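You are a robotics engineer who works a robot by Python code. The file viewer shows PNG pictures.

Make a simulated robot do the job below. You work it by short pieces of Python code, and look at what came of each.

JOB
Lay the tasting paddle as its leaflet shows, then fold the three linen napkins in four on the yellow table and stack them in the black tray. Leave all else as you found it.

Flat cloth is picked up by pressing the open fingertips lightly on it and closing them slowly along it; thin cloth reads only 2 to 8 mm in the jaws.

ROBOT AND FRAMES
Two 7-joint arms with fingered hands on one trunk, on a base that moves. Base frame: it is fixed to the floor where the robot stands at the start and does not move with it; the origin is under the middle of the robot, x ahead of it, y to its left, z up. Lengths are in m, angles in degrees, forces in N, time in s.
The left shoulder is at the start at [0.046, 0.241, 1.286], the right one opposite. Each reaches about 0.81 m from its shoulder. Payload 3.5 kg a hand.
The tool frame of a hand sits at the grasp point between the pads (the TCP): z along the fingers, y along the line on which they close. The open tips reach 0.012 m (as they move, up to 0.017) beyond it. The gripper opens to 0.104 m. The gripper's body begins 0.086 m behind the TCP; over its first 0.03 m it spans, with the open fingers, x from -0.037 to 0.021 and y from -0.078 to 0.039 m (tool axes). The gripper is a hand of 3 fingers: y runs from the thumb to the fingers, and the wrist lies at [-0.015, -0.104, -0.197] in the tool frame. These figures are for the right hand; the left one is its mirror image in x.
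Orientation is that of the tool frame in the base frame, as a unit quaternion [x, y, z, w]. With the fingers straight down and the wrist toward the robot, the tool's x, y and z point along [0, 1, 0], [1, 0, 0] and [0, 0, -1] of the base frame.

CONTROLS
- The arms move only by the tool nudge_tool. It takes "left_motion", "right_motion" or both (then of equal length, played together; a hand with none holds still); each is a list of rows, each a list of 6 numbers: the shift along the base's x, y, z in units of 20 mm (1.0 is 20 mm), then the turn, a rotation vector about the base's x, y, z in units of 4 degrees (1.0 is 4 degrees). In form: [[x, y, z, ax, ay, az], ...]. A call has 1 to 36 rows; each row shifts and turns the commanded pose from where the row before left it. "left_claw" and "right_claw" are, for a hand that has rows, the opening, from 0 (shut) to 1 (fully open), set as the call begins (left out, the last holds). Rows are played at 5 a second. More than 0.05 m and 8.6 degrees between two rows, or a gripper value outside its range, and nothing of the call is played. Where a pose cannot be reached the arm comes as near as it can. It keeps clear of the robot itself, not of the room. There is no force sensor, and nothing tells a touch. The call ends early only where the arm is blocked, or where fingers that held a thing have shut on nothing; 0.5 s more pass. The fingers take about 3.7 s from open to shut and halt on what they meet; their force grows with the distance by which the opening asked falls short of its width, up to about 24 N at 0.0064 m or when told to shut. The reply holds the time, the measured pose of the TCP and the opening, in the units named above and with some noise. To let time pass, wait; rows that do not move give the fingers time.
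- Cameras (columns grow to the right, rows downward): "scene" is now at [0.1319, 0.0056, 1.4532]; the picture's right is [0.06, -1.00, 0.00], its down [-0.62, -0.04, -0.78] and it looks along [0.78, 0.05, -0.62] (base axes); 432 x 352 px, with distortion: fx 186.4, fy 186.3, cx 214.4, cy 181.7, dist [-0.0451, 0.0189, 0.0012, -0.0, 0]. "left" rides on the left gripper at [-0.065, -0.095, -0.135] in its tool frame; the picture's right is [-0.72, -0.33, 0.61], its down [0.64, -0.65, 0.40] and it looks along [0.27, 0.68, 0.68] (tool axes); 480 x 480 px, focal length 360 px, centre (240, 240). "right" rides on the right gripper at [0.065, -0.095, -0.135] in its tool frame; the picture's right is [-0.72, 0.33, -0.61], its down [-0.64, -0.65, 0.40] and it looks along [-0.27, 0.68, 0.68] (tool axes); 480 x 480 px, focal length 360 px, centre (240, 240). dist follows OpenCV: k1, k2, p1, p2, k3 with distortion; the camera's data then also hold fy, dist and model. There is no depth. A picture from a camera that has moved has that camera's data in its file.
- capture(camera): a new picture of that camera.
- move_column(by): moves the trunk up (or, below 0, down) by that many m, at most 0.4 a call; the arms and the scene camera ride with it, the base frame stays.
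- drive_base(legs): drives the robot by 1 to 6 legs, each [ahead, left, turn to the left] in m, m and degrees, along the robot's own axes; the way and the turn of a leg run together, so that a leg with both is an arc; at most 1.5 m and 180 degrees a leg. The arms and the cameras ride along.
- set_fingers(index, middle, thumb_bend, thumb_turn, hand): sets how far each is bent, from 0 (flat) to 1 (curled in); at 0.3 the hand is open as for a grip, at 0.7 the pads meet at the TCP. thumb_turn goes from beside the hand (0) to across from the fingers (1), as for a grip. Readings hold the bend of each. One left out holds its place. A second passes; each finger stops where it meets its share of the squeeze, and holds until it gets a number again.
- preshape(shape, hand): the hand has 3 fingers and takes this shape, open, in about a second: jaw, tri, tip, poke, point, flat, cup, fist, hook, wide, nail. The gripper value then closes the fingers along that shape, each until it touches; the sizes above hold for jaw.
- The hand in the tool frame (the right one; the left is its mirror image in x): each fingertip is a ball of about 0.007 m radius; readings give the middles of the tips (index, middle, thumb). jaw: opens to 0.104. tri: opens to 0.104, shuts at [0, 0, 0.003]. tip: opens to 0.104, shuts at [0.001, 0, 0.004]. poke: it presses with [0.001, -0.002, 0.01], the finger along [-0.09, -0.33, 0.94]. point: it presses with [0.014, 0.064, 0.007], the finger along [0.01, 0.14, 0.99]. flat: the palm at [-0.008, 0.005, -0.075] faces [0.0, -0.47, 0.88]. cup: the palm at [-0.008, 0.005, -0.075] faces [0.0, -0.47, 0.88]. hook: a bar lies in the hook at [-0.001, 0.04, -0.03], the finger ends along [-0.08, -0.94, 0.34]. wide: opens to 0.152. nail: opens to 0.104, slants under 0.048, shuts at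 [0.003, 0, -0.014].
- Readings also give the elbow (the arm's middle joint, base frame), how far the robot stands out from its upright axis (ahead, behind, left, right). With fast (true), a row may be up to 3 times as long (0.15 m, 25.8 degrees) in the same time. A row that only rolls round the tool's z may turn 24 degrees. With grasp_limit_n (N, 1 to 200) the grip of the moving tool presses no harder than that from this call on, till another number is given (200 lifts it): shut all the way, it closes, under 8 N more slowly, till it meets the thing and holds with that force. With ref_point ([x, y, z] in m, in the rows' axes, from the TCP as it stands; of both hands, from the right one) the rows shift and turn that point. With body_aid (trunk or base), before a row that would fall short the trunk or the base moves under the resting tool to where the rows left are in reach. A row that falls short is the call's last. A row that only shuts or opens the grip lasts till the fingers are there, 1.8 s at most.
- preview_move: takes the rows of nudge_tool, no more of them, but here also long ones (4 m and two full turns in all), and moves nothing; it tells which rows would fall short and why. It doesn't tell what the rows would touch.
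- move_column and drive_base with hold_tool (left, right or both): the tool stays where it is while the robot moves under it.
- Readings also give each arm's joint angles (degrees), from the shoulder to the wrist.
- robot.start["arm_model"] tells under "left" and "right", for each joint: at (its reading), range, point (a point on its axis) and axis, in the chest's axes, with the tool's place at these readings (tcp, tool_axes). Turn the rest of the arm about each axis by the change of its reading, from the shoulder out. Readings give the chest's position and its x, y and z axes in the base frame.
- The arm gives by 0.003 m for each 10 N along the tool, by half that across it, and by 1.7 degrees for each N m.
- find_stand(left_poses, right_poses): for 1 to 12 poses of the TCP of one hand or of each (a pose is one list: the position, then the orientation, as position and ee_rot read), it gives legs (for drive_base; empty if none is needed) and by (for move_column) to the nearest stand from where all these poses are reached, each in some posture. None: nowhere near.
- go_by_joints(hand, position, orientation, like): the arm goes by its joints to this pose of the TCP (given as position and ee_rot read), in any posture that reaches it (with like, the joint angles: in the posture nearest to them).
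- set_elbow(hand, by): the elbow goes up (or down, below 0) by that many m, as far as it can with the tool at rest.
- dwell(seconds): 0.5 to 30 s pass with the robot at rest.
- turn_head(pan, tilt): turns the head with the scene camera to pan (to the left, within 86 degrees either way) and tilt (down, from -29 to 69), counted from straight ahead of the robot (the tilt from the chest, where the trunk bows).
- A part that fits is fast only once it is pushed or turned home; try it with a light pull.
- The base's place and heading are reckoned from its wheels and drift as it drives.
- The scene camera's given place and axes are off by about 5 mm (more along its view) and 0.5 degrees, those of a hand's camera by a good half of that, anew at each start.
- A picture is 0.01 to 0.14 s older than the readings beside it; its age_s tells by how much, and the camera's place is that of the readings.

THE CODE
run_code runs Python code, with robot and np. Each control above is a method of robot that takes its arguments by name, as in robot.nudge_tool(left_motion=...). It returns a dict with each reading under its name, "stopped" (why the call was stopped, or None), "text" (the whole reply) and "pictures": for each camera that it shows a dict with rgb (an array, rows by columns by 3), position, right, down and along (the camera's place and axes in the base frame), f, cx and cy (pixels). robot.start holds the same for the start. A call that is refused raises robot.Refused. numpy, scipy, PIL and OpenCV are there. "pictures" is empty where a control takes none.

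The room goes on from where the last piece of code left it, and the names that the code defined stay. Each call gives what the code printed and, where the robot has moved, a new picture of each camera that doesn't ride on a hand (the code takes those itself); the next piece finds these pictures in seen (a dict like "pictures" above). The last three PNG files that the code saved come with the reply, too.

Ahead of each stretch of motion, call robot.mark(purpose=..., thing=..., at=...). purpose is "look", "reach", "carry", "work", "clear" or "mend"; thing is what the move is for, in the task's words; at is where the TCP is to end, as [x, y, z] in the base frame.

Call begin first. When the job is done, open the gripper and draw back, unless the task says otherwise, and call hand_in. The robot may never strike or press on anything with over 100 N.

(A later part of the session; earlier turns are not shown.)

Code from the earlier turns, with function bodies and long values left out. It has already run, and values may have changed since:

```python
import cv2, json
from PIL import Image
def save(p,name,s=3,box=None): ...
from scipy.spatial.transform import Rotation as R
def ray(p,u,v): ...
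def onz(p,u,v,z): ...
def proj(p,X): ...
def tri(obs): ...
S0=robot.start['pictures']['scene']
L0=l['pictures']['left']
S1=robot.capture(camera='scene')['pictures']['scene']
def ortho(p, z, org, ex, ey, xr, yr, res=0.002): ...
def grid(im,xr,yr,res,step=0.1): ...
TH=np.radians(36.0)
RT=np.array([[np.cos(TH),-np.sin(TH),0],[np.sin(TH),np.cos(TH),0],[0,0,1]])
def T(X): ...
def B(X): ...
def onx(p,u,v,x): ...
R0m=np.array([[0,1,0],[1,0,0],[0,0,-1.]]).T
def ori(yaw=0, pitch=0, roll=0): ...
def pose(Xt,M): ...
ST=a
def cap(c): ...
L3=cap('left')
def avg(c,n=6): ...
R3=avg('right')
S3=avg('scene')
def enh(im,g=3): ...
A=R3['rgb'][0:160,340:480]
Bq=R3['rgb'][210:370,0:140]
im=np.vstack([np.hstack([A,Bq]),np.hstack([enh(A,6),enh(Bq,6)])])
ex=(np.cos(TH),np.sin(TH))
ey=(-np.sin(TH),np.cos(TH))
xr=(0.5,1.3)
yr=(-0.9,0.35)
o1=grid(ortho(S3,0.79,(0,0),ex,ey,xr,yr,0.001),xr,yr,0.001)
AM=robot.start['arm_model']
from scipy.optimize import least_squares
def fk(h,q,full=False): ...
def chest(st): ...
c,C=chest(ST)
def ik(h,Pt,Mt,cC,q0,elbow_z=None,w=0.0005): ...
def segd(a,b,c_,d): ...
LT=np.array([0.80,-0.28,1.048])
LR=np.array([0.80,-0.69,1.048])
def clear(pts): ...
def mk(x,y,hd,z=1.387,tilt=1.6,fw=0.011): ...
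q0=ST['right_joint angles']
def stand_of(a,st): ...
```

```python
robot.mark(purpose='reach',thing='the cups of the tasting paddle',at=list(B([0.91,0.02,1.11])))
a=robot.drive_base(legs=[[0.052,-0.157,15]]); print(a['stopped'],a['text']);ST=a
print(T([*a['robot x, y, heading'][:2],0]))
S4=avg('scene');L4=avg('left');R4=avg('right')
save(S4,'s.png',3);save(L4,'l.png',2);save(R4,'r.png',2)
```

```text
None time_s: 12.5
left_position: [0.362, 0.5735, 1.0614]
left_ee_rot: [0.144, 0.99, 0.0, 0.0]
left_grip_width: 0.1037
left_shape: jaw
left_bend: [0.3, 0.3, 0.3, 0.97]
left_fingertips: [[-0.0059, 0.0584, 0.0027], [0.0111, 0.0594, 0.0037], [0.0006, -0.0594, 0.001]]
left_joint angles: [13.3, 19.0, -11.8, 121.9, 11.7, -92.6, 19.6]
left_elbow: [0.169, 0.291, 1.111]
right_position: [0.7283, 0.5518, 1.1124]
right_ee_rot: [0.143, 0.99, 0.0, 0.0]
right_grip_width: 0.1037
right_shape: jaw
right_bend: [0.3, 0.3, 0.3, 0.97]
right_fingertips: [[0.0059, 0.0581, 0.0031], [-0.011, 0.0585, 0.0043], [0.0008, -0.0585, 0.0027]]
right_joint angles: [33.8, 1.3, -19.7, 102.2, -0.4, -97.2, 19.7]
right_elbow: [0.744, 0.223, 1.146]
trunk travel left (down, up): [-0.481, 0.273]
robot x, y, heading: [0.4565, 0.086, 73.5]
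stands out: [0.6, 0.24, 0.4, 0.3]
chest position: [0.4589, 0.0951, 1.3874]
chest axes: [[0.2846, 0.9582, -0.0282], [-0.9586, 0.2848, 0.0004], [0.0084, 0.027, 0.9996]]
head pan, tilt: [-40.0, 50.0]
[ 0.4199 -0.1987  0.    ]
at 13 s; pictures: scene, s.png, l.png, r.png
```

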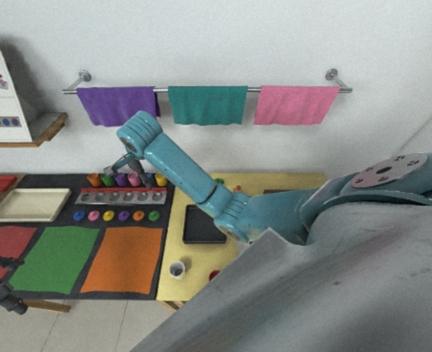

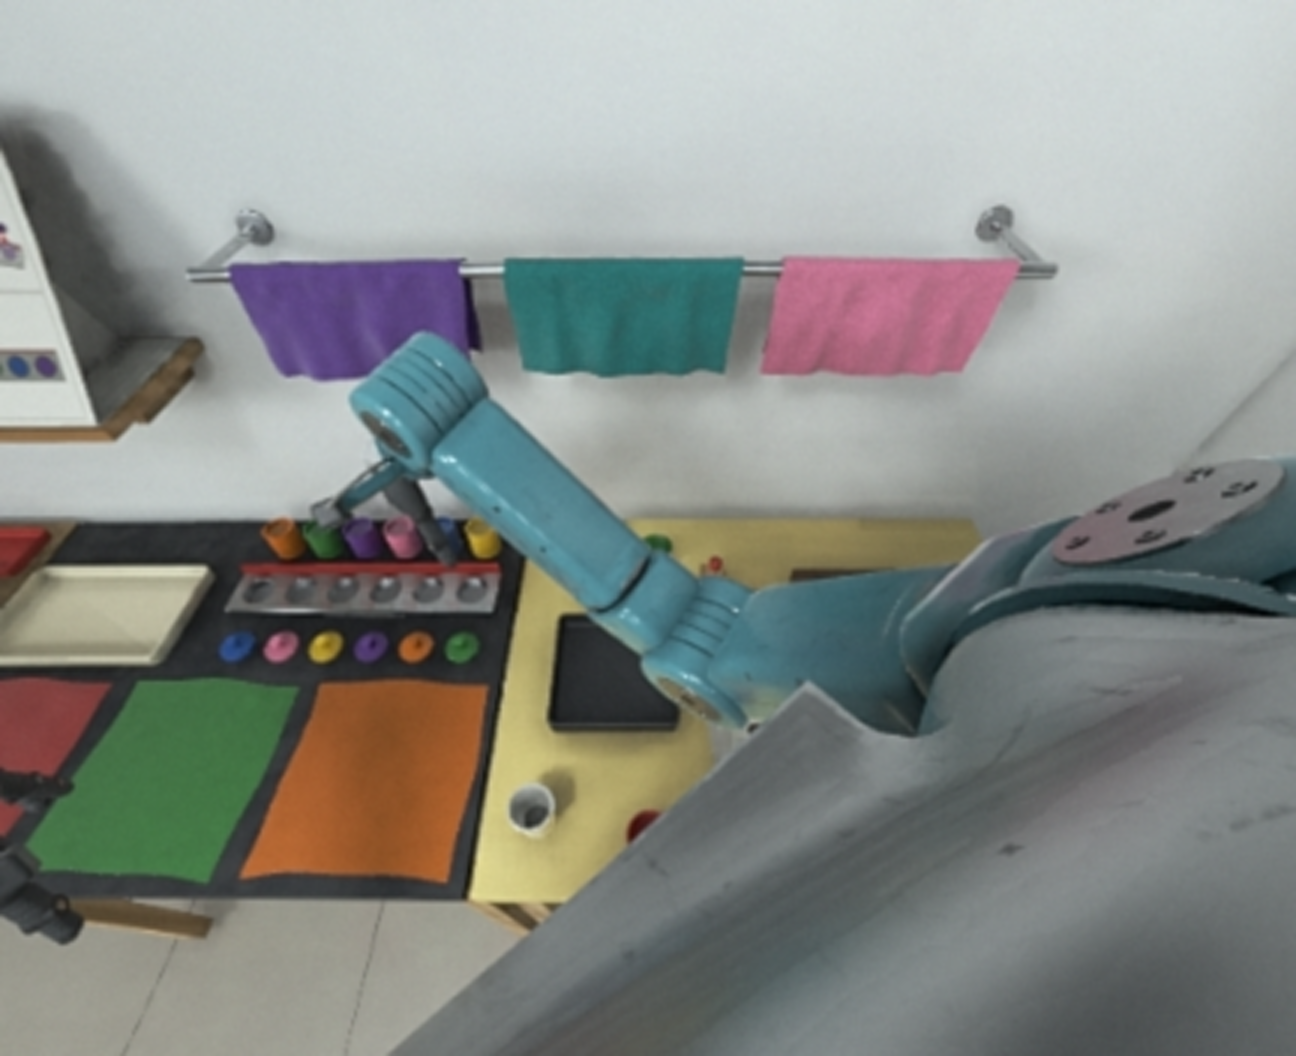

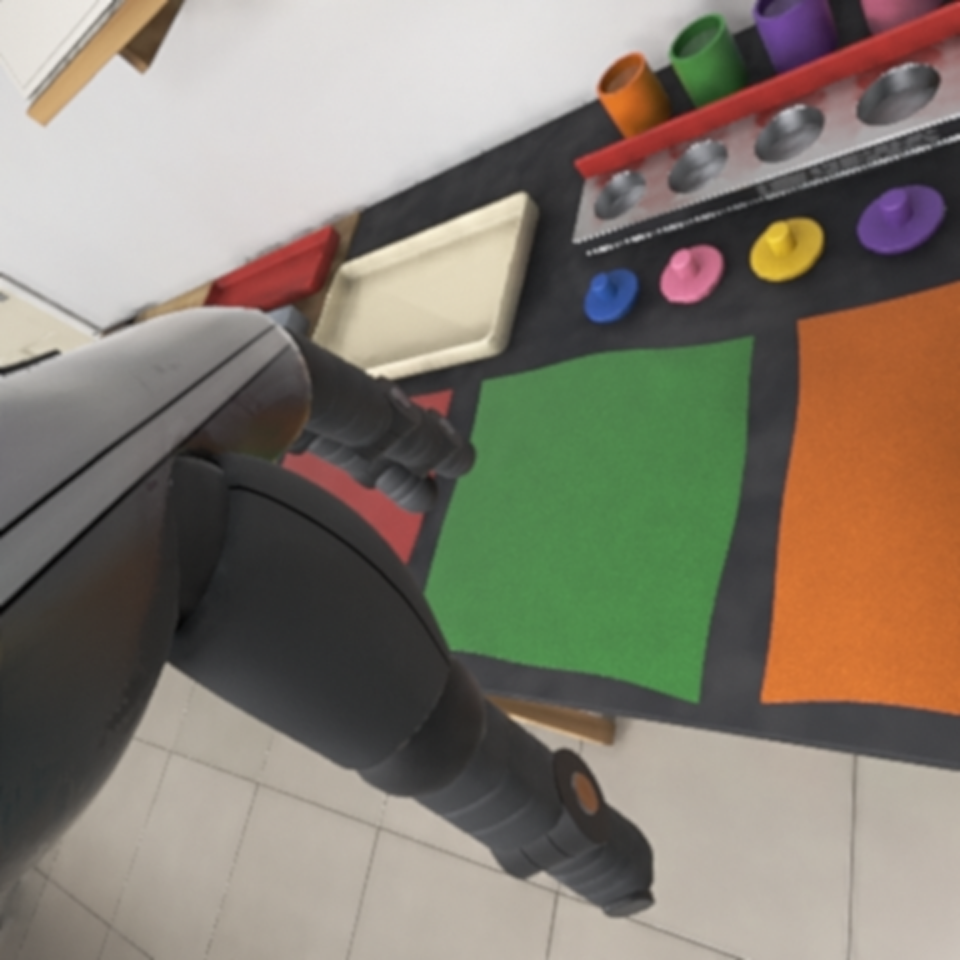

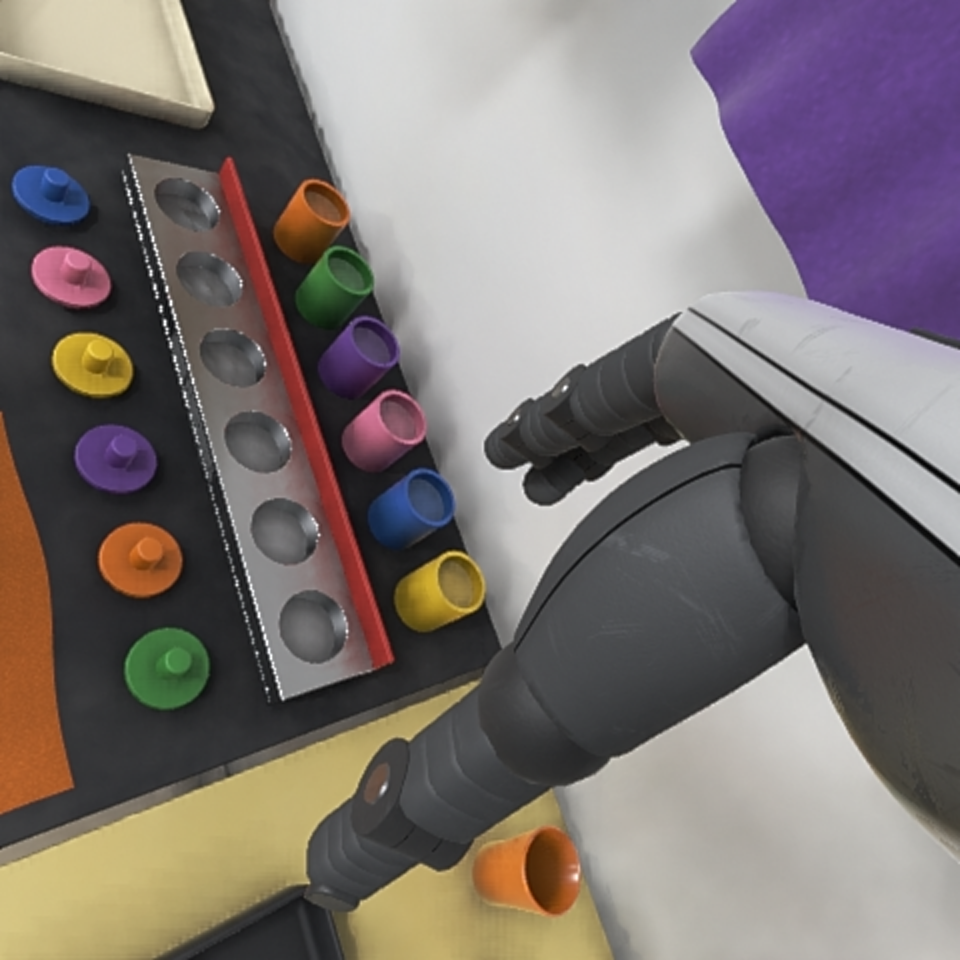

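```python
from scipy.spatial.transform import Slerp
CMD={}
def meas(h,st=None):
    st=st or ST
    return T(st[h+'_position']),RT.T@R.from_quat(st[h+'_ee_rot']).as_matrix()
def sync(h=None):
    for k in ([h] if h else ['left','right']): CMD[k]=meas(k)
sync()
def dense(P0,M0,wps,rad=0.04,N=40):
    Ps=[np.array(P0,float)];Ms=[M0]
    for w in wps:
        Ps.append(np.array(w[0],float));Ms.append(Ms[-1] if len(w)<2 or w[1] is None else w[1])
    n=len(Ps)-1;Ps=np.array(Ps)
    sl=Slerp(np.arange(n+1),R.from_matrix(np.array(Ms)))
    u=np.linspace(0,n,n*N+1);P=np.stack([np.interp(u,np.arange(n+1),Ps[:,k]) for k in range(3)],1)
    for i in range(1,n):
        la=np.linalg.norm(Ps[i]-Ps[i-1]);lb=np.linalg.norm(Ps[i+1]-Ps[i])
        if la<1e-6 or lb<1e-6 or rad<=0: continue
        r_=min(rad,la/2,lb/2);ua=i-r_/la;ub=i+r_/lb
        A=Ps[i]+(Ps[i-1]-Ps[i])*r_/la;Bb=Ps[i]+(Ps[i+1]-Ps[i])*r_/lb
        m=(u>ua)&(u<ub);t=np.where(u[m]<i,0.5*(u[m]-ua)/(i-ua),0.5+0.5*(u[m]-i)/(ub-i))[:,None]
        P[m]=(1-t)**2*A+2*t*(1-t)*Ps[i]+t**2*Bb
    return u,P,sl
def plan(spec,v=0.035,w=7.0,rad=0.04,nmin=1,ease=True):
    # spec: {hand: waypoints}; all hands need the same number of waypoints
    D={h:dense(*CMD[h],wps,rad) for h,wps in spec.items()}
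    u=list(D.values())[0][0];c=np.zeros(len(u)-1)
    for h,(u,P,sl) in D.items():
        Rs=sl(u);c=np.maximum(c,np.maximum(np.linalg.norm(np.diff(P,axis=0),axis=1)/v,np.degrees((Rs[1:]*Rs[:-1].inv()).magnitude())/w))
    s=np.r_[0,np.cumsum(c+1e-9)];L=s[-1]
    n=max(nmin,int(np.ceil(L+(1.2 if ease and L>1.5 else 0)-1e-3)))
    wt=np.ones(n)
    if ease and n>2: wt[0]=0.55;wt[-1]=0.35
    if ease and n>5: wt[-2]=0.9
    ss=np.r_[0,np.cumsum(wt)]/wt.sum()*L;uu=np.clip(np.interp(ss,s,u),0,u[-1])
    out={}
    for h,(u,P,sl) in D.items():
        Pp=np.stack([np.interp(uu,u,P[:,k]) for k in range(3)],1);Rs=sl(uu)
        rows=np.hstack([np.diff(Pp,axis=0)@RT.T/0.02,np.degrees((Rs[1:]*Rs[:-1].inv()).as_rotvec())@RT.T/4])
        out[h]=(rows,Pp,Rs.as_matrix())
    return out
def show(h):
    P,M=meas(h);e=R.from_matrix(M@R0m.T).as_euler('ZXY',degrees=True)
    print(h,'P',P.round(4),'yaw/pitch/roll',np.array([e[0],-e[2],e[1]]).round(1),'err',((P-CMD[h][0])*1000).round(1),'mm',round(np.degrees(R.from_matrix(M@CMD[h][1].T).magnitude()),1),'w',ST[h+'_grip_width'],'elb',T(ST[h+'_elbow']).round(3),'q',np.array(ST[h+'_joint angles']).round(),'chest z',ST['chest position'][2])
def go(spec,claw=None,v=0.035,w=7.0,rad=0.04,nmin=1,ease=True,prev=False,hold=0,**kw):
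    global ST
    out=plan(spec,v,w,rad,nmin,ease);n=len(list(out.values())[0][0])
    if prev:
        a=robot.preview_move(**{h+'_motion':o[0][:36].tolist() for h,o in out.items()});print(n,a['text']);return out
    for i in range(0,n,36):
        args={h+'_motion':o[0][i:i+36].tolist()+([[0]*6]*hold if i+36>=n else []) for h,o in out.items()}
        if claw is not None:
            for h in out:
                c=claw[h] if isinstance(claw,dict) else claw
                if c is not None: args[h+'_claw']=float(c)
        a=robot.nudge_tool(**args,**kw);ST=a
        for h,o in out.items(): j=min(i+36,n);CMD[h]=(o[1][j],o[2][j])
        if a['stopped']:
            print('STOPPED',a['stopped']);
            for h in out: show(h);sync(h)
            return a
    for h in out: show(h)
    return a
def gr(*wps,**k): return go({'right':list(wps)},**k)
def gl(*wps,**k): return go({'left':list(wps)},**k)
def mark(p,t,X): robot.mark(purpose=p,thing=t,at=[float(x) for x in B(X)])
print(T(onz(R4,552/2,871/2,0.855)),T(onz(S4,657/3,541/3,0.855)),T(onz(S4,532/3,806/3,0.855)))
print(T(tri([(R4,552/2,871/2),(S0,380/3,511/3)])[0]))
print('same stand',T(tri([(R4,73/2,787/2),(S4,489/3,686/3)])[0]),T(tri([(L4,762/2,702/2),(S4,241/3,879/3)])[0]),T(tri([(L4,527/2,192/2),(R4,130/2,-1000)])[0])*0, T(tri([(L4,575/2,162/2),(R4,229/2,158/2)])[0]),T(tri([(L4,575/2,241/2),(R4,128/2,155/2)])[0]))
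for X,yw in [((1.10,-0.125,0.84),20),((1.10,-0.125,0.84),30),((1.08,-0.22,0.84),10),((1.01,-0.707,0.85),-35),((1.02,-0.487,0.85),-20)]:
    q,e,er,pts=ik('right',X,ori(yw),chest(ST),ST['right_joint angles']); print(X,yw,q.round(),round(e,3),round(er,1),'elb',pts[3].round(2),'clr',round(clear(pts),3))
mark('reach','orange cup',(1.10,-0.125,0.84))
a=gr(((1.04,-0.14,0.97),ori(20)),claw=0.75)
print(a['pictures'].keys())
R5=avg('right');save(R5,'r.png',2)
```

```text
[ 1.1292 -0.1407  0.855 ] [ 1.0957 -0.2368  0.855 ] [ 0.7023 -0.0687  0.855 ]
[ 1.1165 -0.1259  0.8573]
same stand [0.9015 0.0245 0.763 ] [0.6573 0.2867 0.7807] [0. 0. 0.] [1.1039 0.445  0.8292] [1.0293 0.4451 0.8119]
(1.1, -0.125, 0.84) 20 [ 42.  12. -12.  24.   6. -29.  20.] 0.0 0.0 elb [ 0.79 -0.29  1.18] clr 0.11
(1.1, -0.125, 0.84) 30 [ 44.  13.  -8.  20.  22. -26.  -7.] 0.0 0.0 elb [ 0.8  -0.29  1.19] clr 0.119
(1.08, -0.22, 0.84) 10 [ 21.  19.  -2.  57.   2. -43.  28.] 0.0 0.0 elb [ 0.74 -0.37  1.13] clr 0.053
(1.01, -0.707, 0.85) -35 [-11.  37.  45.  49.  24. -36.  21.] 0.0 0.0 elb [ 0.69 -0.55  1.16] clr 0.05
(1.02, -0.487, 0.85) -20 [ -7.  19.  33.  80.   2. -50.  31.] 0.0 0.0 elb [ 0.64 -0.47  1.11] clr 0.024
right P [ 1.0394 -0.1401  0.9698] yaw/pitch/roll [20.2 -0.1 -0. ] err [-0.6 -0.1 -0.2] mm 0.2 w 0.078 elb [ 0.751 -0.386  1.13 ] q [ 21.  22. -11.  88.   8. -70.  28.] chest z 1.3869
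dict_keys([])
at 15 s; pictures: scene, r.png
```

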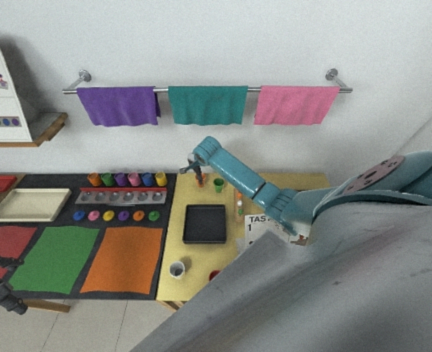

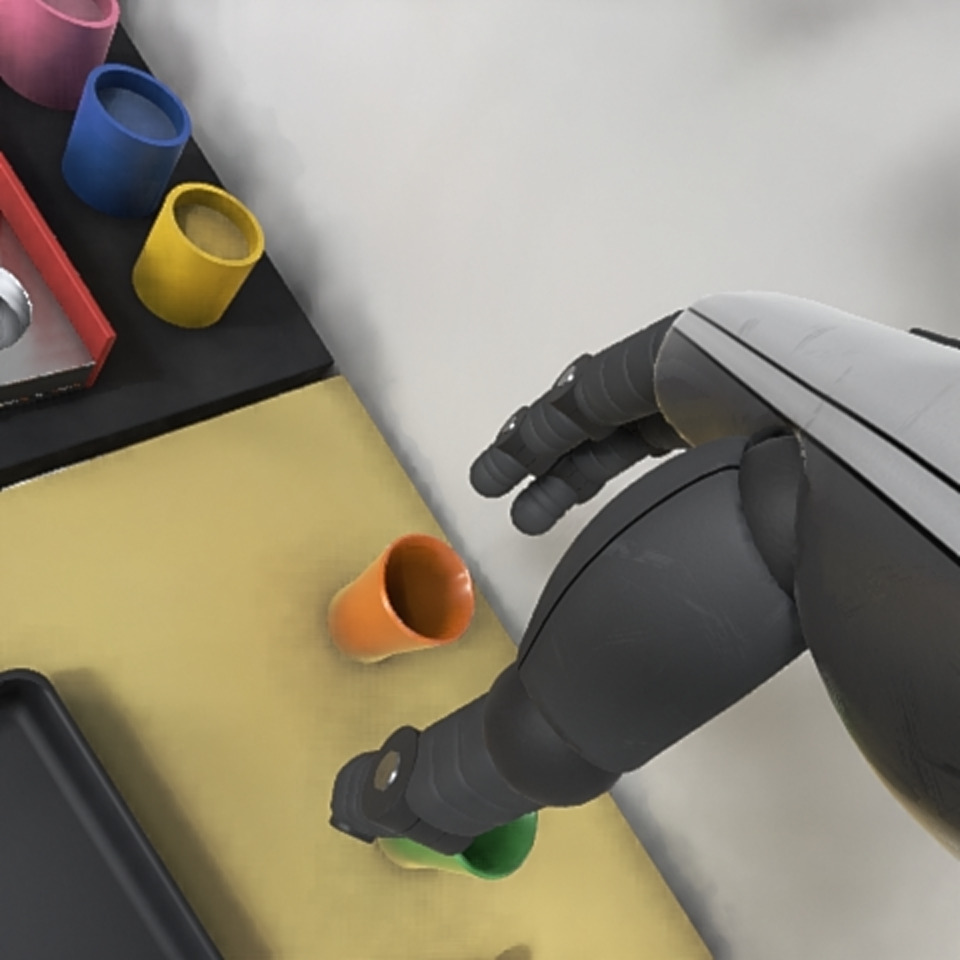

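```python
def pT(p,Xt): return proj(p,(RT@np.atleast_2d(np.array(Xt,float)).T).T)
def zT(p,u,v,z,s=2): return T(onz(p,(u+0.5)/s-0.5,(v+0.5)/s-0.5,z))
def triT(*obs,s=2):
    X,e=tri([(p,(u+0.5)/s-0.5,(v+0.5)/s-0.5) for p,u,v in obs]);return T(X),e
def circ(c,r_,n=48):
    t=np.linspace(0,2*np.pi,n,endpoint=False);return np.array(c)+r_*np.stack([np.cos(t),np.sin(t),0*t],1)
def view(p,name,box=None,s=4,lines=[],dots=[],gamma=1.0):
    box=box or (0,0,p['rgb'].shape[1],p['rgb'].shape[0])
    im=p['rgb'][box[1]:box[3],box[0]:box[2]]
    if gamma!=1: im=(255*(im/255.)**gamma).astype(np.uint8)
    im=cv2.resize(im,None,fx=s,fy=s,interpolation=cv2.INTER_CUBIC)
    f=lambda X:((np.atleast_2d(pT(p,X))-np.array(box[:2])+0.5)*s-0.5)
    for Ln in lines: cv2.polylines(im,[np.round(f(Ln)*16).astype(np.int32)],len(Ln)>2,(0,255,255),1,cv2.LINE_AA,4)
    for D_ in dots:
        for uv in f(D_): cv2.drawMarker(im,tuple(int(round(x)) for x in uv),(255,0,255),cv2.MARKER_CROSS,9,1)
    if name: Image.fromarray(im).save(name)
    return im
def sphere(p,c,r_):
    o=T(p['position']);d=np.array(c)-o;d/=np.linalg.norm(d);a=np.cross(d,[0,0,1]);a/=np.linalg.norm(a);b=np.cross(d,a)
    t=np.linspace(0,2*np.pi,32,endpoint=False)[:,None];return np.array(c)+r_*(np.cos(t)*a+np.sin(t)*b)
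def tips(h,st=None):
    st=st or ST;P,M=meas(h,st);return P+np.array(st[h+'_fingertips'])@M.T
def hullres(p,pts3,cont):
    hl=cv2.convexHull(pT(p,pts3).astype(np.float32),returnPoints=False)[:,0];V=pT(p,pts3)[hl]
    E=np.roll(V,-1,0)-V;Nn=np.stack([E[:,1],-E[:,0]],1);Nn/=np.linalg.norm(Nn,axis=1)[:,None]+1e-12
    if ((V.mean(0)-V[0])@Nn[0])>0: Nn=-Nn
    return (np.einsum('ijk,jk->ij',cont[:,None,:]-V[None],Nn)).max(1)
def colmask(p,seed,fn):
    hsv=cv2.cvtColor(p['rgb'],cv2.COLOR_RGB2HSV).astype(int);m=fn(hsv[...,0],hsv[...,1],hsv[...,2]).astype(np.uint8)
    m=cv2.morphologyEx(m,cv2.MORPH_CLOSE,np.ones((3,3)))
    n,lab=cv2.connectedComponents(m);m=(lab==lab[seed[1],seed[0]]).astype(np.uint8)
    c=max(cv2.findContours(m,cv2.RETR_EXTERNAL,cv2.CHAIN_APPROX_NONE)[0],key=len)[:,0].astype(float)
    return m,c
orange=lambda h,s,v:(h<19)&(s>95)
c4=colmask(R4,(260,436),orange)[1];c5=colmask(R5,(185,305),orange)[1]
def f(x):
    pts=np.vstack([circ([x[0],x[1],x[2]],x[4]),circ([x[0],x[1],x[3]],x[5])])
    return np.r_[hullres(R4,pts,c4)+0.5,hullres(R5,pts,c5)+0.5]
s=least_squares(f,[1.12,-0.135,0.79,0.855,0.017,0.025],loss='soft_l1',x_scale=0.01);x=s.x;print(x,np.std(s.fun))
Ls=[circ([x[0],x[1],x[2]],x[4]),circ([x[0],x[1],x[3]],x[5])]
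view(R5,'a.png',(130,200,330,450),4,Ls+[sphere(R5,t,0.007) for t in tips('right')])
view(R4,'b.png',(130,200,330,480),4,Ls)
print(triT((R4,552,871),(R5,429,589)))
print(triT((R4,462,583),(R5,218,222)),triT((R4,393,660),(R5,116,336)))
print(ST['right_fingertips'])
```

```text
[ 1.1416 -0.1449  0.7713  0.8402  0.0175  0.0279] 0.5939103114826529
(array([ 1.1409, -0.1457,  0.8408]), [0.0001, 0.0001])
(array([1.1611, 0.0577, 0.8407]), [0.0002, 0.0002]) (array([1.0923, 0.0237, 0.8219]), [0.0001, 0.0001])
[[0.0059, 0.0471, 0.0046], [-0.0111, 0.0459, 0.0042], [0.0, -0.0472, 0.0027]]
at 15 s; pictures: a.png, b.png
```

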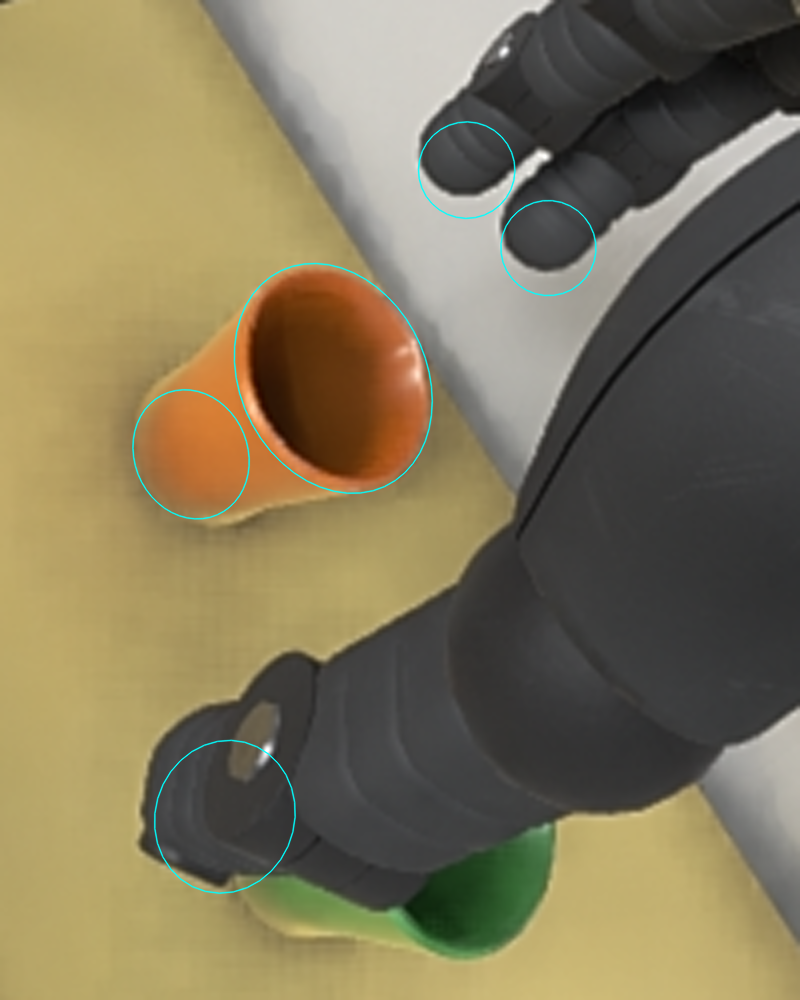

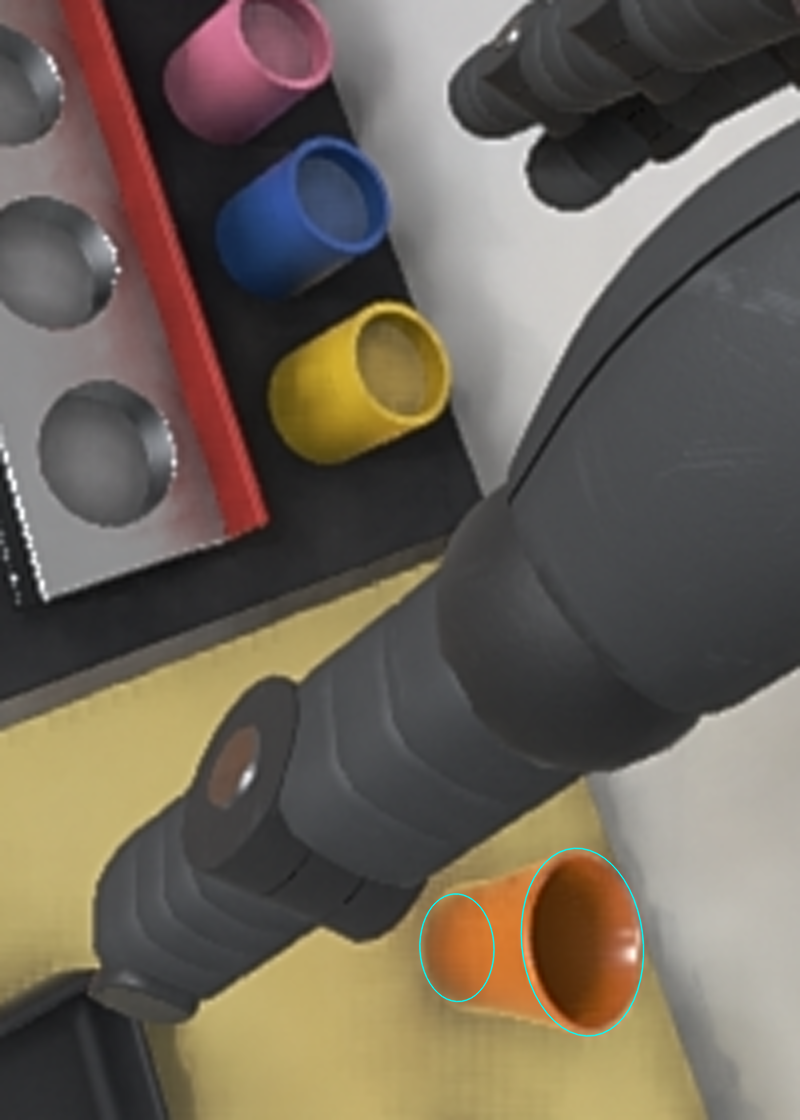

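```python
S5=avg('scene');save(S5,'s.png',6,(160,120,340,300))
def swivel(pts):
    S_,E,W=pts[1],pts[3],pts[5];a=(W-S_)/np.linalg.norm(W-S_);d=np.array([0,0,-1.]);d-=a*(a@d);d/=np.linalg.norm(d);o=np.cross(a,d)
    e=E-S_;return np.degrees(np.arctan2(-e@o,e@d))
def iks(h,Pt,Mt,cC,q0,sw):
    c,C=cC;Pc=C.T@(np.array(Pt)-c);Mc=C.T@Mt
    rg=np.array(AM[h]['range']);q0=np.clip(np.array(q0,float),rg[:,0]+2.1,rg[:,1]-2.1)
    def f(q):
        P,M,pts=fk(h,q,True)
        return np.concatenate([(P-Pc)*100,R.from_matrix(M@Mc.T).as_rotvec()*20,(q-q0)*0.0003,[(swivel((C@pts.T).T+c)-sw)*0.005]])
    s=least_squares(f,q0,bounds=(rg[:,0]+2,rg[:,1]-2));P,M,pts=fk(h,s.x,True)
    return s.x,np.linalg.norm(P-Pc),np.degrees(R.from_matrix(M@Mc.T).magnitude()),(C@pts.T).T+c
def arm(h='right'):
    c,C=chest(ST);P,M,pts=fk(h,ST[h+'_joint angles'],True);return (C@pts.T).T+c
print('swivel now',swivel(arm()),clear(arm()))
LT=np.array([0.81,-0.29,1.04]);LR=np.array([0.81,-0.70,1.04])
for hd in (50,56):
  cC=mk(0.42,-0.199,hd,fw=0.009);print(hd)
  for X,yaw in [((1.14,-0.147,0.82),15),((1.11,-0.24,0.82),0),((1.02,-0.72,0.83),-45),((1.035,-0.495,0.83),-45),((0.98,-0.72,0.84),-90),((0.99,-0.495,0.84),-90),((1.06,-0.31,0.835),-50),((0.92,-0.30,0.835),-50),((0.70,-0.07,0.82),60),((0.665,-0.19,0.82),60)]:
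    o=[]
    for sw in (np.sign(swivel(arm()))*20,np.sign(swivel(arm()))*70):
        q,e,er,pts=iks('right',X,ori(yaw),cC,ST['right_joint angles'],sw);o.append(f'{q.round()} e{e:.3f} c{clear(pts):.3f}')
    print(X,yaw,*o)
```

```text
swivel now 28.410375588354626 0.0900067469011427
50
(1.14, -0.147, 0.82) 15 [ 33.  23.   7.  27.   5. -28.  18.] e0.000 c0.115 [ 37.  33. -44.  27.  30. -24.  44.] e0.000 c0.134
(1.11, -0.24, 0.82) 0 [ 12.  20.  21.  57.  -4. -42.  32.] e0.000 c0.052 [ 13.  42. -25.  57.  11. -40.  69.] e0.000 c0.103
(1.02, -0.72, 0.83) -45 [ -9.  38.  82.  28.  12. -28.   8.] e0.000 c0.068 [-22.  43.  42.  28.  37. -23.  34.] e0.000 c0.073
(1.035, -0.495, 0.83) -45 [ -6.  13.  52.  75. -15. -55.  52.] e0.000 c0.023 [-24.  37.  19.  75.   4. -58.  89.] e0.000 c0.059
(0.98, -0.72, 0.84) -90 [ -6.  34.  75.  39. -21. -56.  75.] e0.000 c0.072 [-23.  43.  38.  39.  14. -57.  95.] e0.000 c0.085
(0.99, -0.495, 0.84) -90 [ -2.  16.  45.  74. -23. -86.  97.] e0.000 c0.035 [-17.  41.  10.  74.  15. -88. 127.] e0.000 c0.079
(1.06, -0.31, 0.835) -50 [  8.  17.  19.  68. -23. -74.  85.] e0.000 c0.042 [  9.  44. -24.  68.  11. -77. 114.] e0.000 c0.100
(0.92, -0.3, 0.835) -50 [-14.   9.  11.  97. -26. -85.  94.] e0.000 c0.028 [ -8.  44. -27.  97.   6. -92. 132.] e0.000 c0.026
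(0.7, -0.07, 0.82) 60 [-12.  24. -40. 103. -18. -48.  46.] e0.000 c0.145 [ 28.  38. -95. 103. -16. -61.  93.] e0.000 c0.082
(0.665, -0.19, 0.82) 60 [-28.  38. -44. 112. -35. -44.  67.] e0.000 c0.161 [  25.   47. -112.  112.  -33.  -69.  109.] e0.000 c0.095
56
(1.14, -0.147, 0.82) 15 [ 22.  24.  18.  41.   6. -33.  16.] e0.000 c0.092 [ 24.  40. -30.  41.  23. -29.  50.] e0.000 c0.130
(1.11, -0.24, 0.82) 0 [  6.  19.  31.  63.  -3. -43.  28.] e0.000 c0.045 [  1.  43. -10.  63.  10. -41.  68.] e0.000 c0.101
(1.02, -0.72, 0.83) -45 [-16.  43.  93.  13.  21. -22.  -3.] e0.000 c0.086 [-23.  45.  49.  13.  57. -18.  10.] e0.000 c0.087
(1.035, -0.495, 0.83) -45 [ -8.  11.  63.  76. -13. -53.  47.] e0.000 c0.023 [-30.  31.  30.  76.   4. -56.  86.] e0.000 c0.058
(0.98, -0.72, 0.84) -90 [-12.  34.  86.  36. -21. -53.  73.] e0.000 c0.078 [-28.  40.  48.  36.  15. -54.  92.] e0.000 c0.089
(0.99, -0.495, 0.84) -90 [ -6.  14.  55.  76. -23. -84.  94.] e0.000 c0.034 [-26.  36.  23.  76.  14. -87. 125.] e0.000 c0.077
(1.06, -0.31, 0.835) -50 [  2.  16.  29.  73. -23. -74.  82.] e0.000 c0.038 [ -4.  44. -10.  73.   9. -77. 113.] e0.000 c0.098
(0.92, -0.3, 0.835) -50 [-18.   4.  20. 100. -27. -83.  92.] e0.000 c0.031 [-20.  40. -14. 100.   2. -91. 130.] e0.000 c0.026
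(0.7, -0.07, 0.82) 60 [-18.  25. -36. 106. -21. -48.  51.] e0.000 c0.137 [ 23.  42. -92. 106. -19. -63.  97.] e0.000 c0.079
(0.665, -0.19, 0.82) 60 [-11.  49. -72. 113. -41. -59.  95.] e0.000 c0.111 [  41.   37. -140.  113.  -27.  -83.  132.] e0.000 c0.088
at 15 s; pictures: s.png
```

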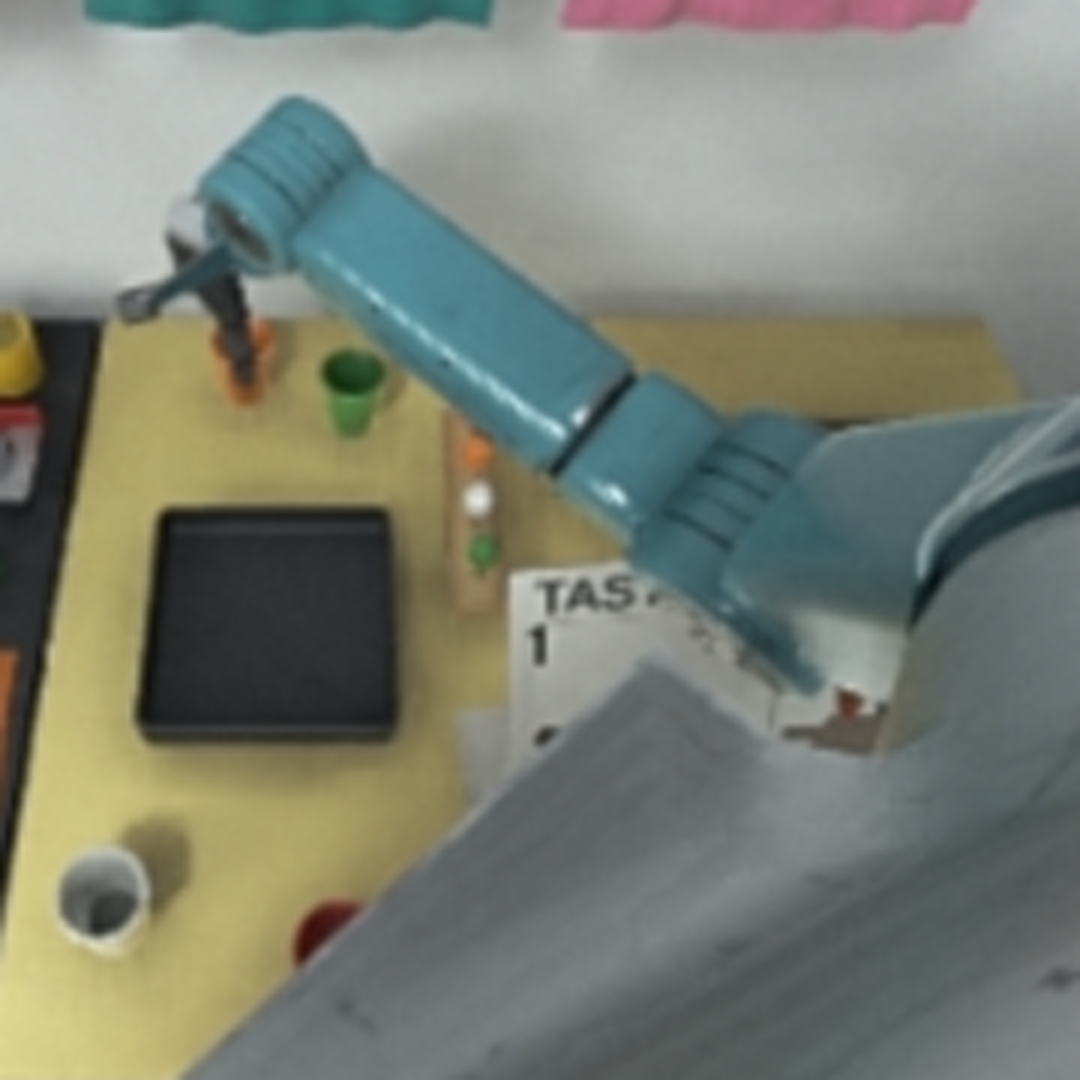

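```python
mark('reach','orange cup',(1.14,-0.147,0.82))
ST=robot.set_elbow(hand='right',by=0.13);print(ST['stopped']);show('right');print(swivel(arm()))
ST=robot.drive_base(legs=[[0,0,13]],hold_tool='right');print(ST['stopped'],ST['robot x, y, heading']);show('right');print(swivel(arm()));sync()
R6=avg('right');S6=avg('scene');save(R6,'r.png',2);save(S6,'s.png',3)
```

```text
None
right P [ 1.0394 -0.14    0.9699] yaw/pitch/roll [20.2 -0.1 -0. ] err [-0.6  0.  -0.1] mm 0.2 w 0.078 elb [ 0.856 -0.439  1.257] q [ 52.  50. -75.  88.  30. -56.  71.] chest z 1.3865
85.37801567297429
None [0.4558, 0.0806, 86.2]
right P [ 1.0399 -0.1429  0.9697] yaw/pitch/roll [19.8  0.1 -0.1] err [-0.1 -2.9 -0.3] mm 0.2 w 0.078 elb [ 0.892 -0.435  1.296] q [ 43.  70. -73. 101.  26. -54.  86.] chest z 1.3882
99.05617484887448
at 19 s; pictures: scene, r.png, s.png
```

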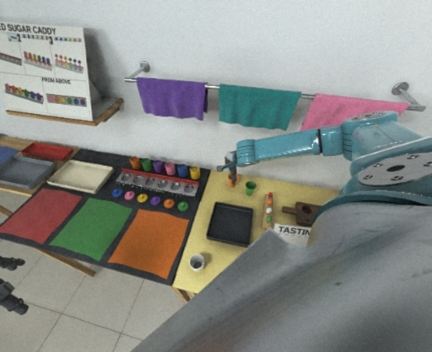

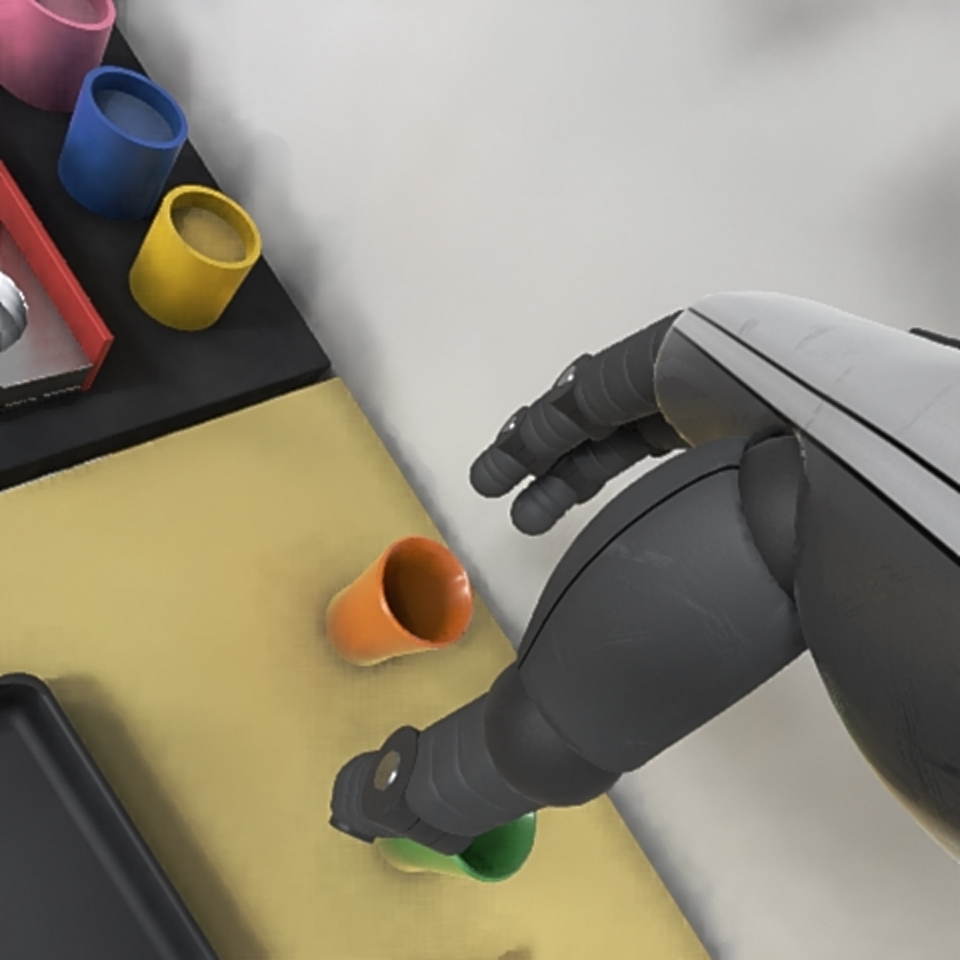

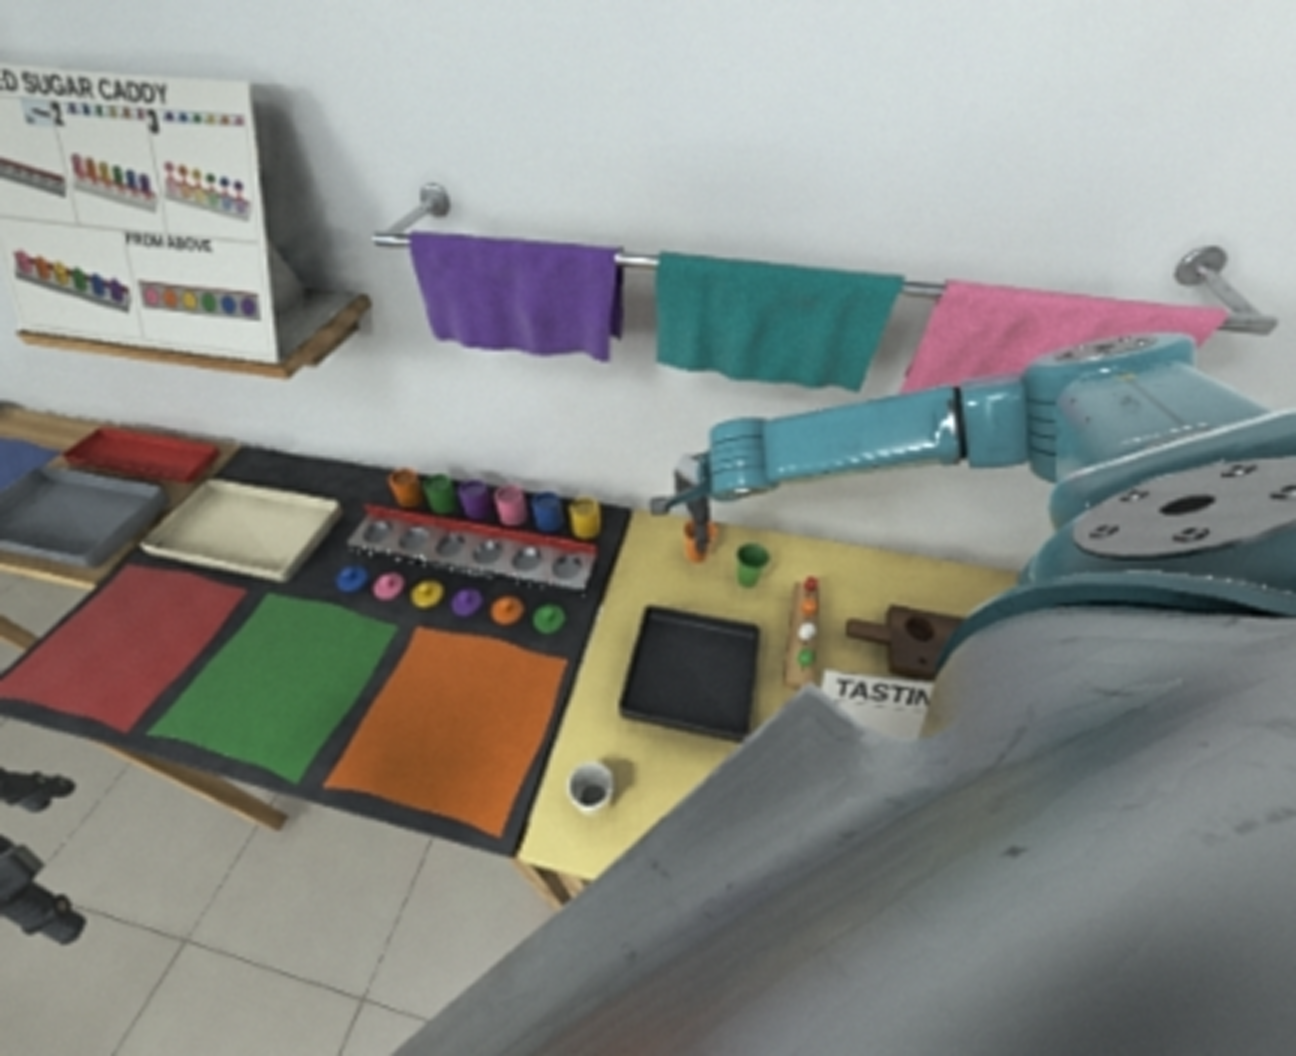

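```python
print('corner',zT(R6,341,378,0.772),'back edge',zT(R6,700,940,0.772),zT(R6,505,635,0.772),'cup',zT(R6,427,592,0.840))
for yw in (10,20,30):
    q,e,er,pts=iks('right',(1.141,-0.149,0.82),ori(yw),chest(ST),ST['right_joint angles'],90);print(yw,q.round(),round(e,4))
print('leaflet tl',zT(S6,825,671,1.03,3),zT(S6,825,671,1.045,3))
a=gr(((1.125,-0.150,0.905),ori(20)),((1.139,-0.149,0.872),ori(20)),claw=0.72,rad=0.02)
print(swivel(arm()))
R7=avg('right');save(R7,'r.png',2);ST7=ST
```

```text
corner [ 1.2377 -0.0212  0.772 ] back edge [ 1.2166 -0.4341  0.772 ] [ 1.2278 -0.2115  0.772 ] cup [ 1.1414 -0.1501  0.84  ]
10 [ 42.  35. -66.  27.  35. -24.  63.] 0.0
20 [ 41.  36. -65.  25.  51. -17.  39.] 0.0
30 [ 44.  32. -64.  12. 102. -15. -22.] 0.0002
leaflet tl [ 0.8022 -0.2997  1.03  ] [ 0.7937 -0.2958  1.045 ]
right P [ 1.1388 -0.1497  0.8724] yaw/pitch/roll [19.8  0.1  0. ] err [-0.2 -0.7  0.4] mm 0.2 w 0.0748 elb [ 0.884 -0.355  1.236] q [ 44.  51. -75.  53.  37. -28.  65.] chest z 1.3882
100.34350667390142
at 21 s; pictures: scene, r.png
```

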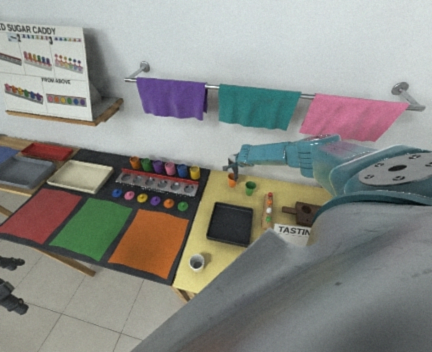

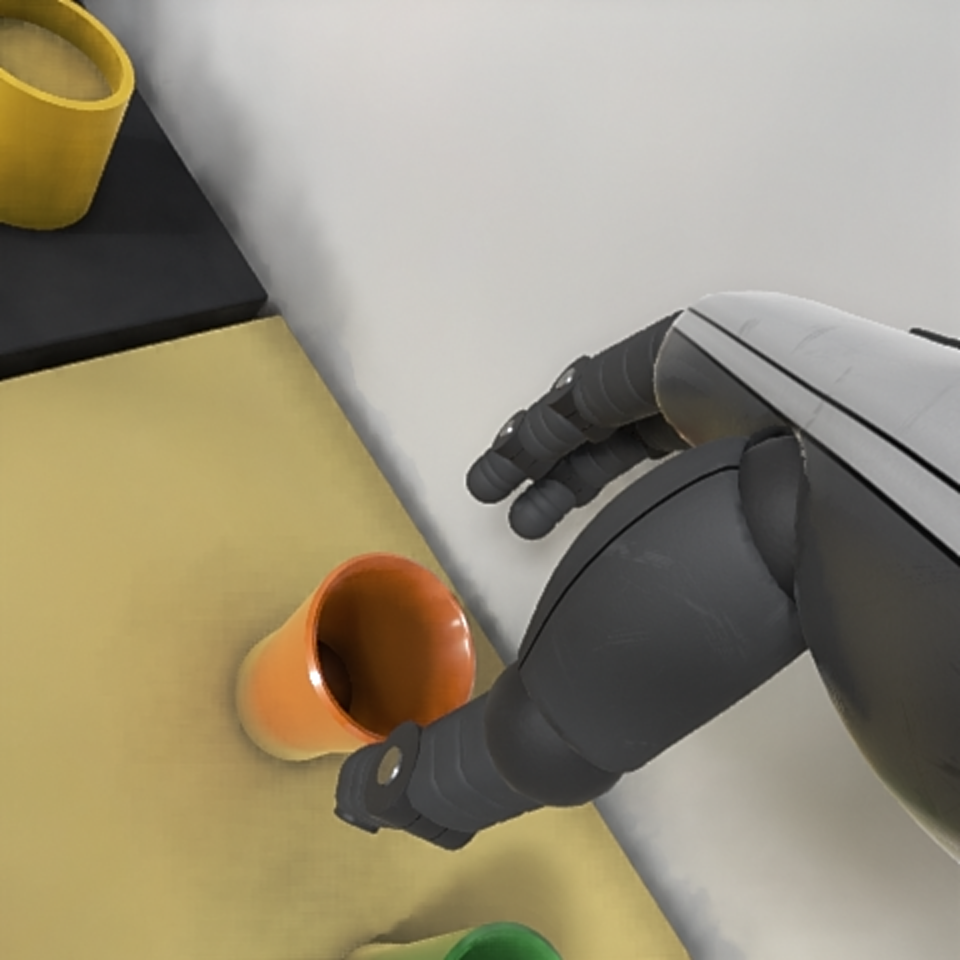

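```python
CAL={'right':np.array([0,0.003,0,0,0,0.]),'left':np.zeros(6)}  # shift (right,down,along), rotvec in camera axes
def cor(p,c):
    if isinstance(c,str): c=CAL[c]
    A=np.array([p['right'],p['down'],p['along']]).T
    U,_,Vt=np.linalg.svd(A);A=U@Vt
    A2=A@R.from_rotvec(c[3:6]).as_matrix();q=dict(p)
    q['position']=np.array(p['position'])+A@c[:3];q['right'],q['down'],q['along']=A2.T
    return q
r6,r7=cor(R6,'right'),cor(R7,'right')
print('corner',triT((r6,341,378),(r7,283,316)),'dark corner',triT((r6,330,362),(r7,268,297)))
def px(l,s=2): return (np.array(l,float)+0.5)/s-0.5
def circres(p,c,r_,pts): return hullres(p,circ(c,r_),pts)
rim6=px([(415,537),(383,570),(381,595),(400,630),(440,648),(465,632),(472,600),(458,560)])
rim7=px([(375,553),(330,573),(308,620),(312,680),(440,580),(468,620),(475,670)])
s=least_squares(lambda x:np.r_[circres(r6,x[:3],x[3],rim6),circres(r7,x[:3],x[3],rim7)],[1.141,-0.15,0.84,0.027]);x=s.x;print(x,s.fun.round(1))
b7=px([(237,695),(243,725),(265,750),(300,761),(240,675)]);b6=px([(326,620),(333,645),(352,661),(372,666)])
s2=least_squares(lambda y:np.r_[circres(r6,[x[0],x[1],y[0]],y[1],b6),circres(r7,[x[0],x[1],y[0]],y[1],b7)],[0.775,0.02]);print(s2.x,s2.fun.round(1))
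Ls=[circ(x[:3],x[3]),circ([x[0],x[1],s2.x[0]],s2.x[1])]
view(r7,'a.png',(100,200,320,440),4,Ls+[sphere(r7,t,0.007) for t in tips('right')]);
```

```text
corner (array([ 1.2292, -0.0258,  0.7789]), [0.0003, 0.0003]) dark corner (array([ 1.238 , -0.011 ,  0.7689]), [0.0002, 0.0002])
[ 1.1339 -0.1509  0.8483  0.0259] [-0.4 -1.6 -0.1 -0.   0.8  0.1 -0.8 -0.4  0.5  0.8 -0.2  0.1 -0.1  0.5 -0.4]
[0.7898 0.0199] [ 0.9  0.7  0.1  1.2 -0.5 -0.2 -0.6  0.1 -0.4]
at 21 s; pictures: a.png
```

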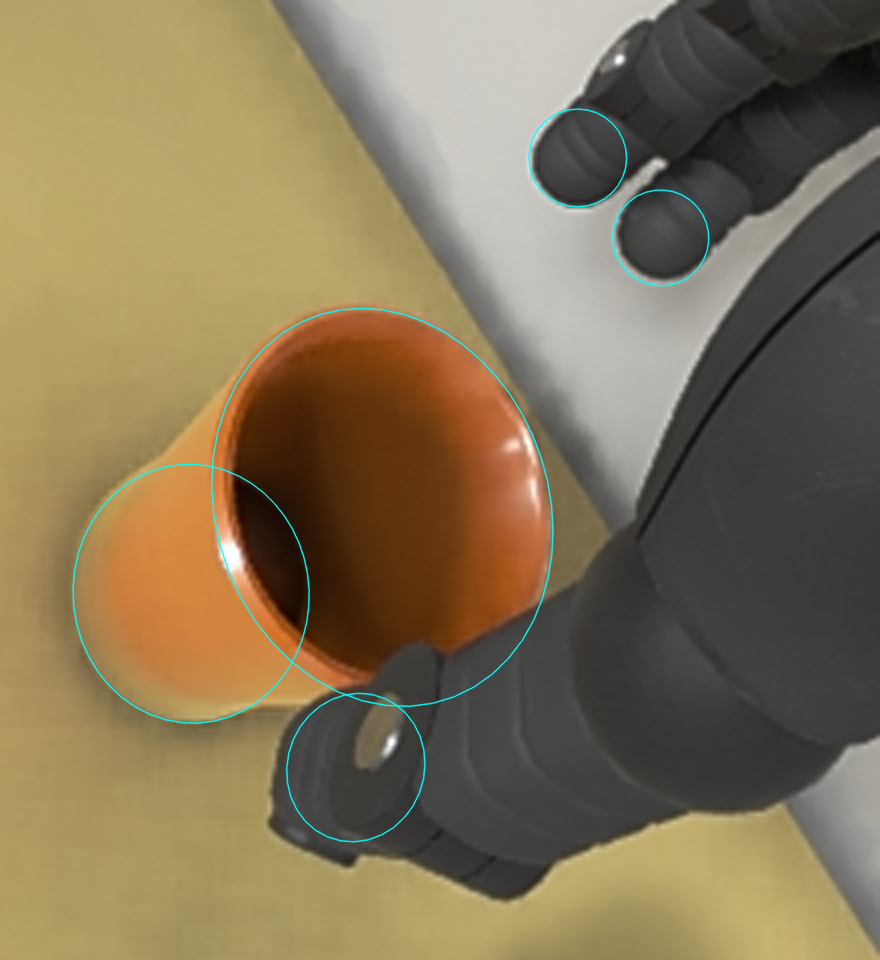

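```python
def grip(h,c,n=1,**kw):
    global ST
    ST=robot.nudge_tool(**{h+'_motion':[[0]*6]*n,h+'_claw':float(c)},**kw);print(ST['stopped'],'t',ST['time_s'],ST[h+'_fingertips'],ST[h+'_bend']);show(h);return ST
M=ori(20);cup=np.array([1.134,-0.151,0.832]);P=cup+0.002*M[:,0]
mark('reach','orange cup',P)
gr((P+[0,0,0.022],M),(P,M),v=0.02)
R8=avg('right',3);ST8=ST
grip('right',0,grasp_limit_n=10)
R9=avg('right');ST9=ST
save(np.hstack([R8['rgb'],R9['rgb']]),'r.png',1.5)
```

```text
right P [ 1.1332 -0.1498  0.8327] yaw/pitch/roll [19.8  0.3 -0. ] err [-0.1 -0.7  0.7] mm 0.3 w 0.0748 elb [ 0.869 -0.328  1.211] q [ 42.  44. -75.  40.  38. -21.  63.] chest z 1.3882
None t 23.8 [[0.0058, 0.028, 0.0034], [-0.0102, 0.0282, 0.0029], [-0.0001, -0.0311, 0.003]] [0.54, 0.54, 0.53, 1.0]
right P [ 1.1331 -0.1499  0.8318] yaw/pitch/roll [19.7  0.3 -0. ] err [-0.2 -0.7 -0.2] mm 0.4 w 0.044 elb [ 0.869 -0.327  1.211] q [ 42.  43. -75.  40.  38. -21.  63.] chest z 1.3882
at 24 s; pictures: scene, r.png
```

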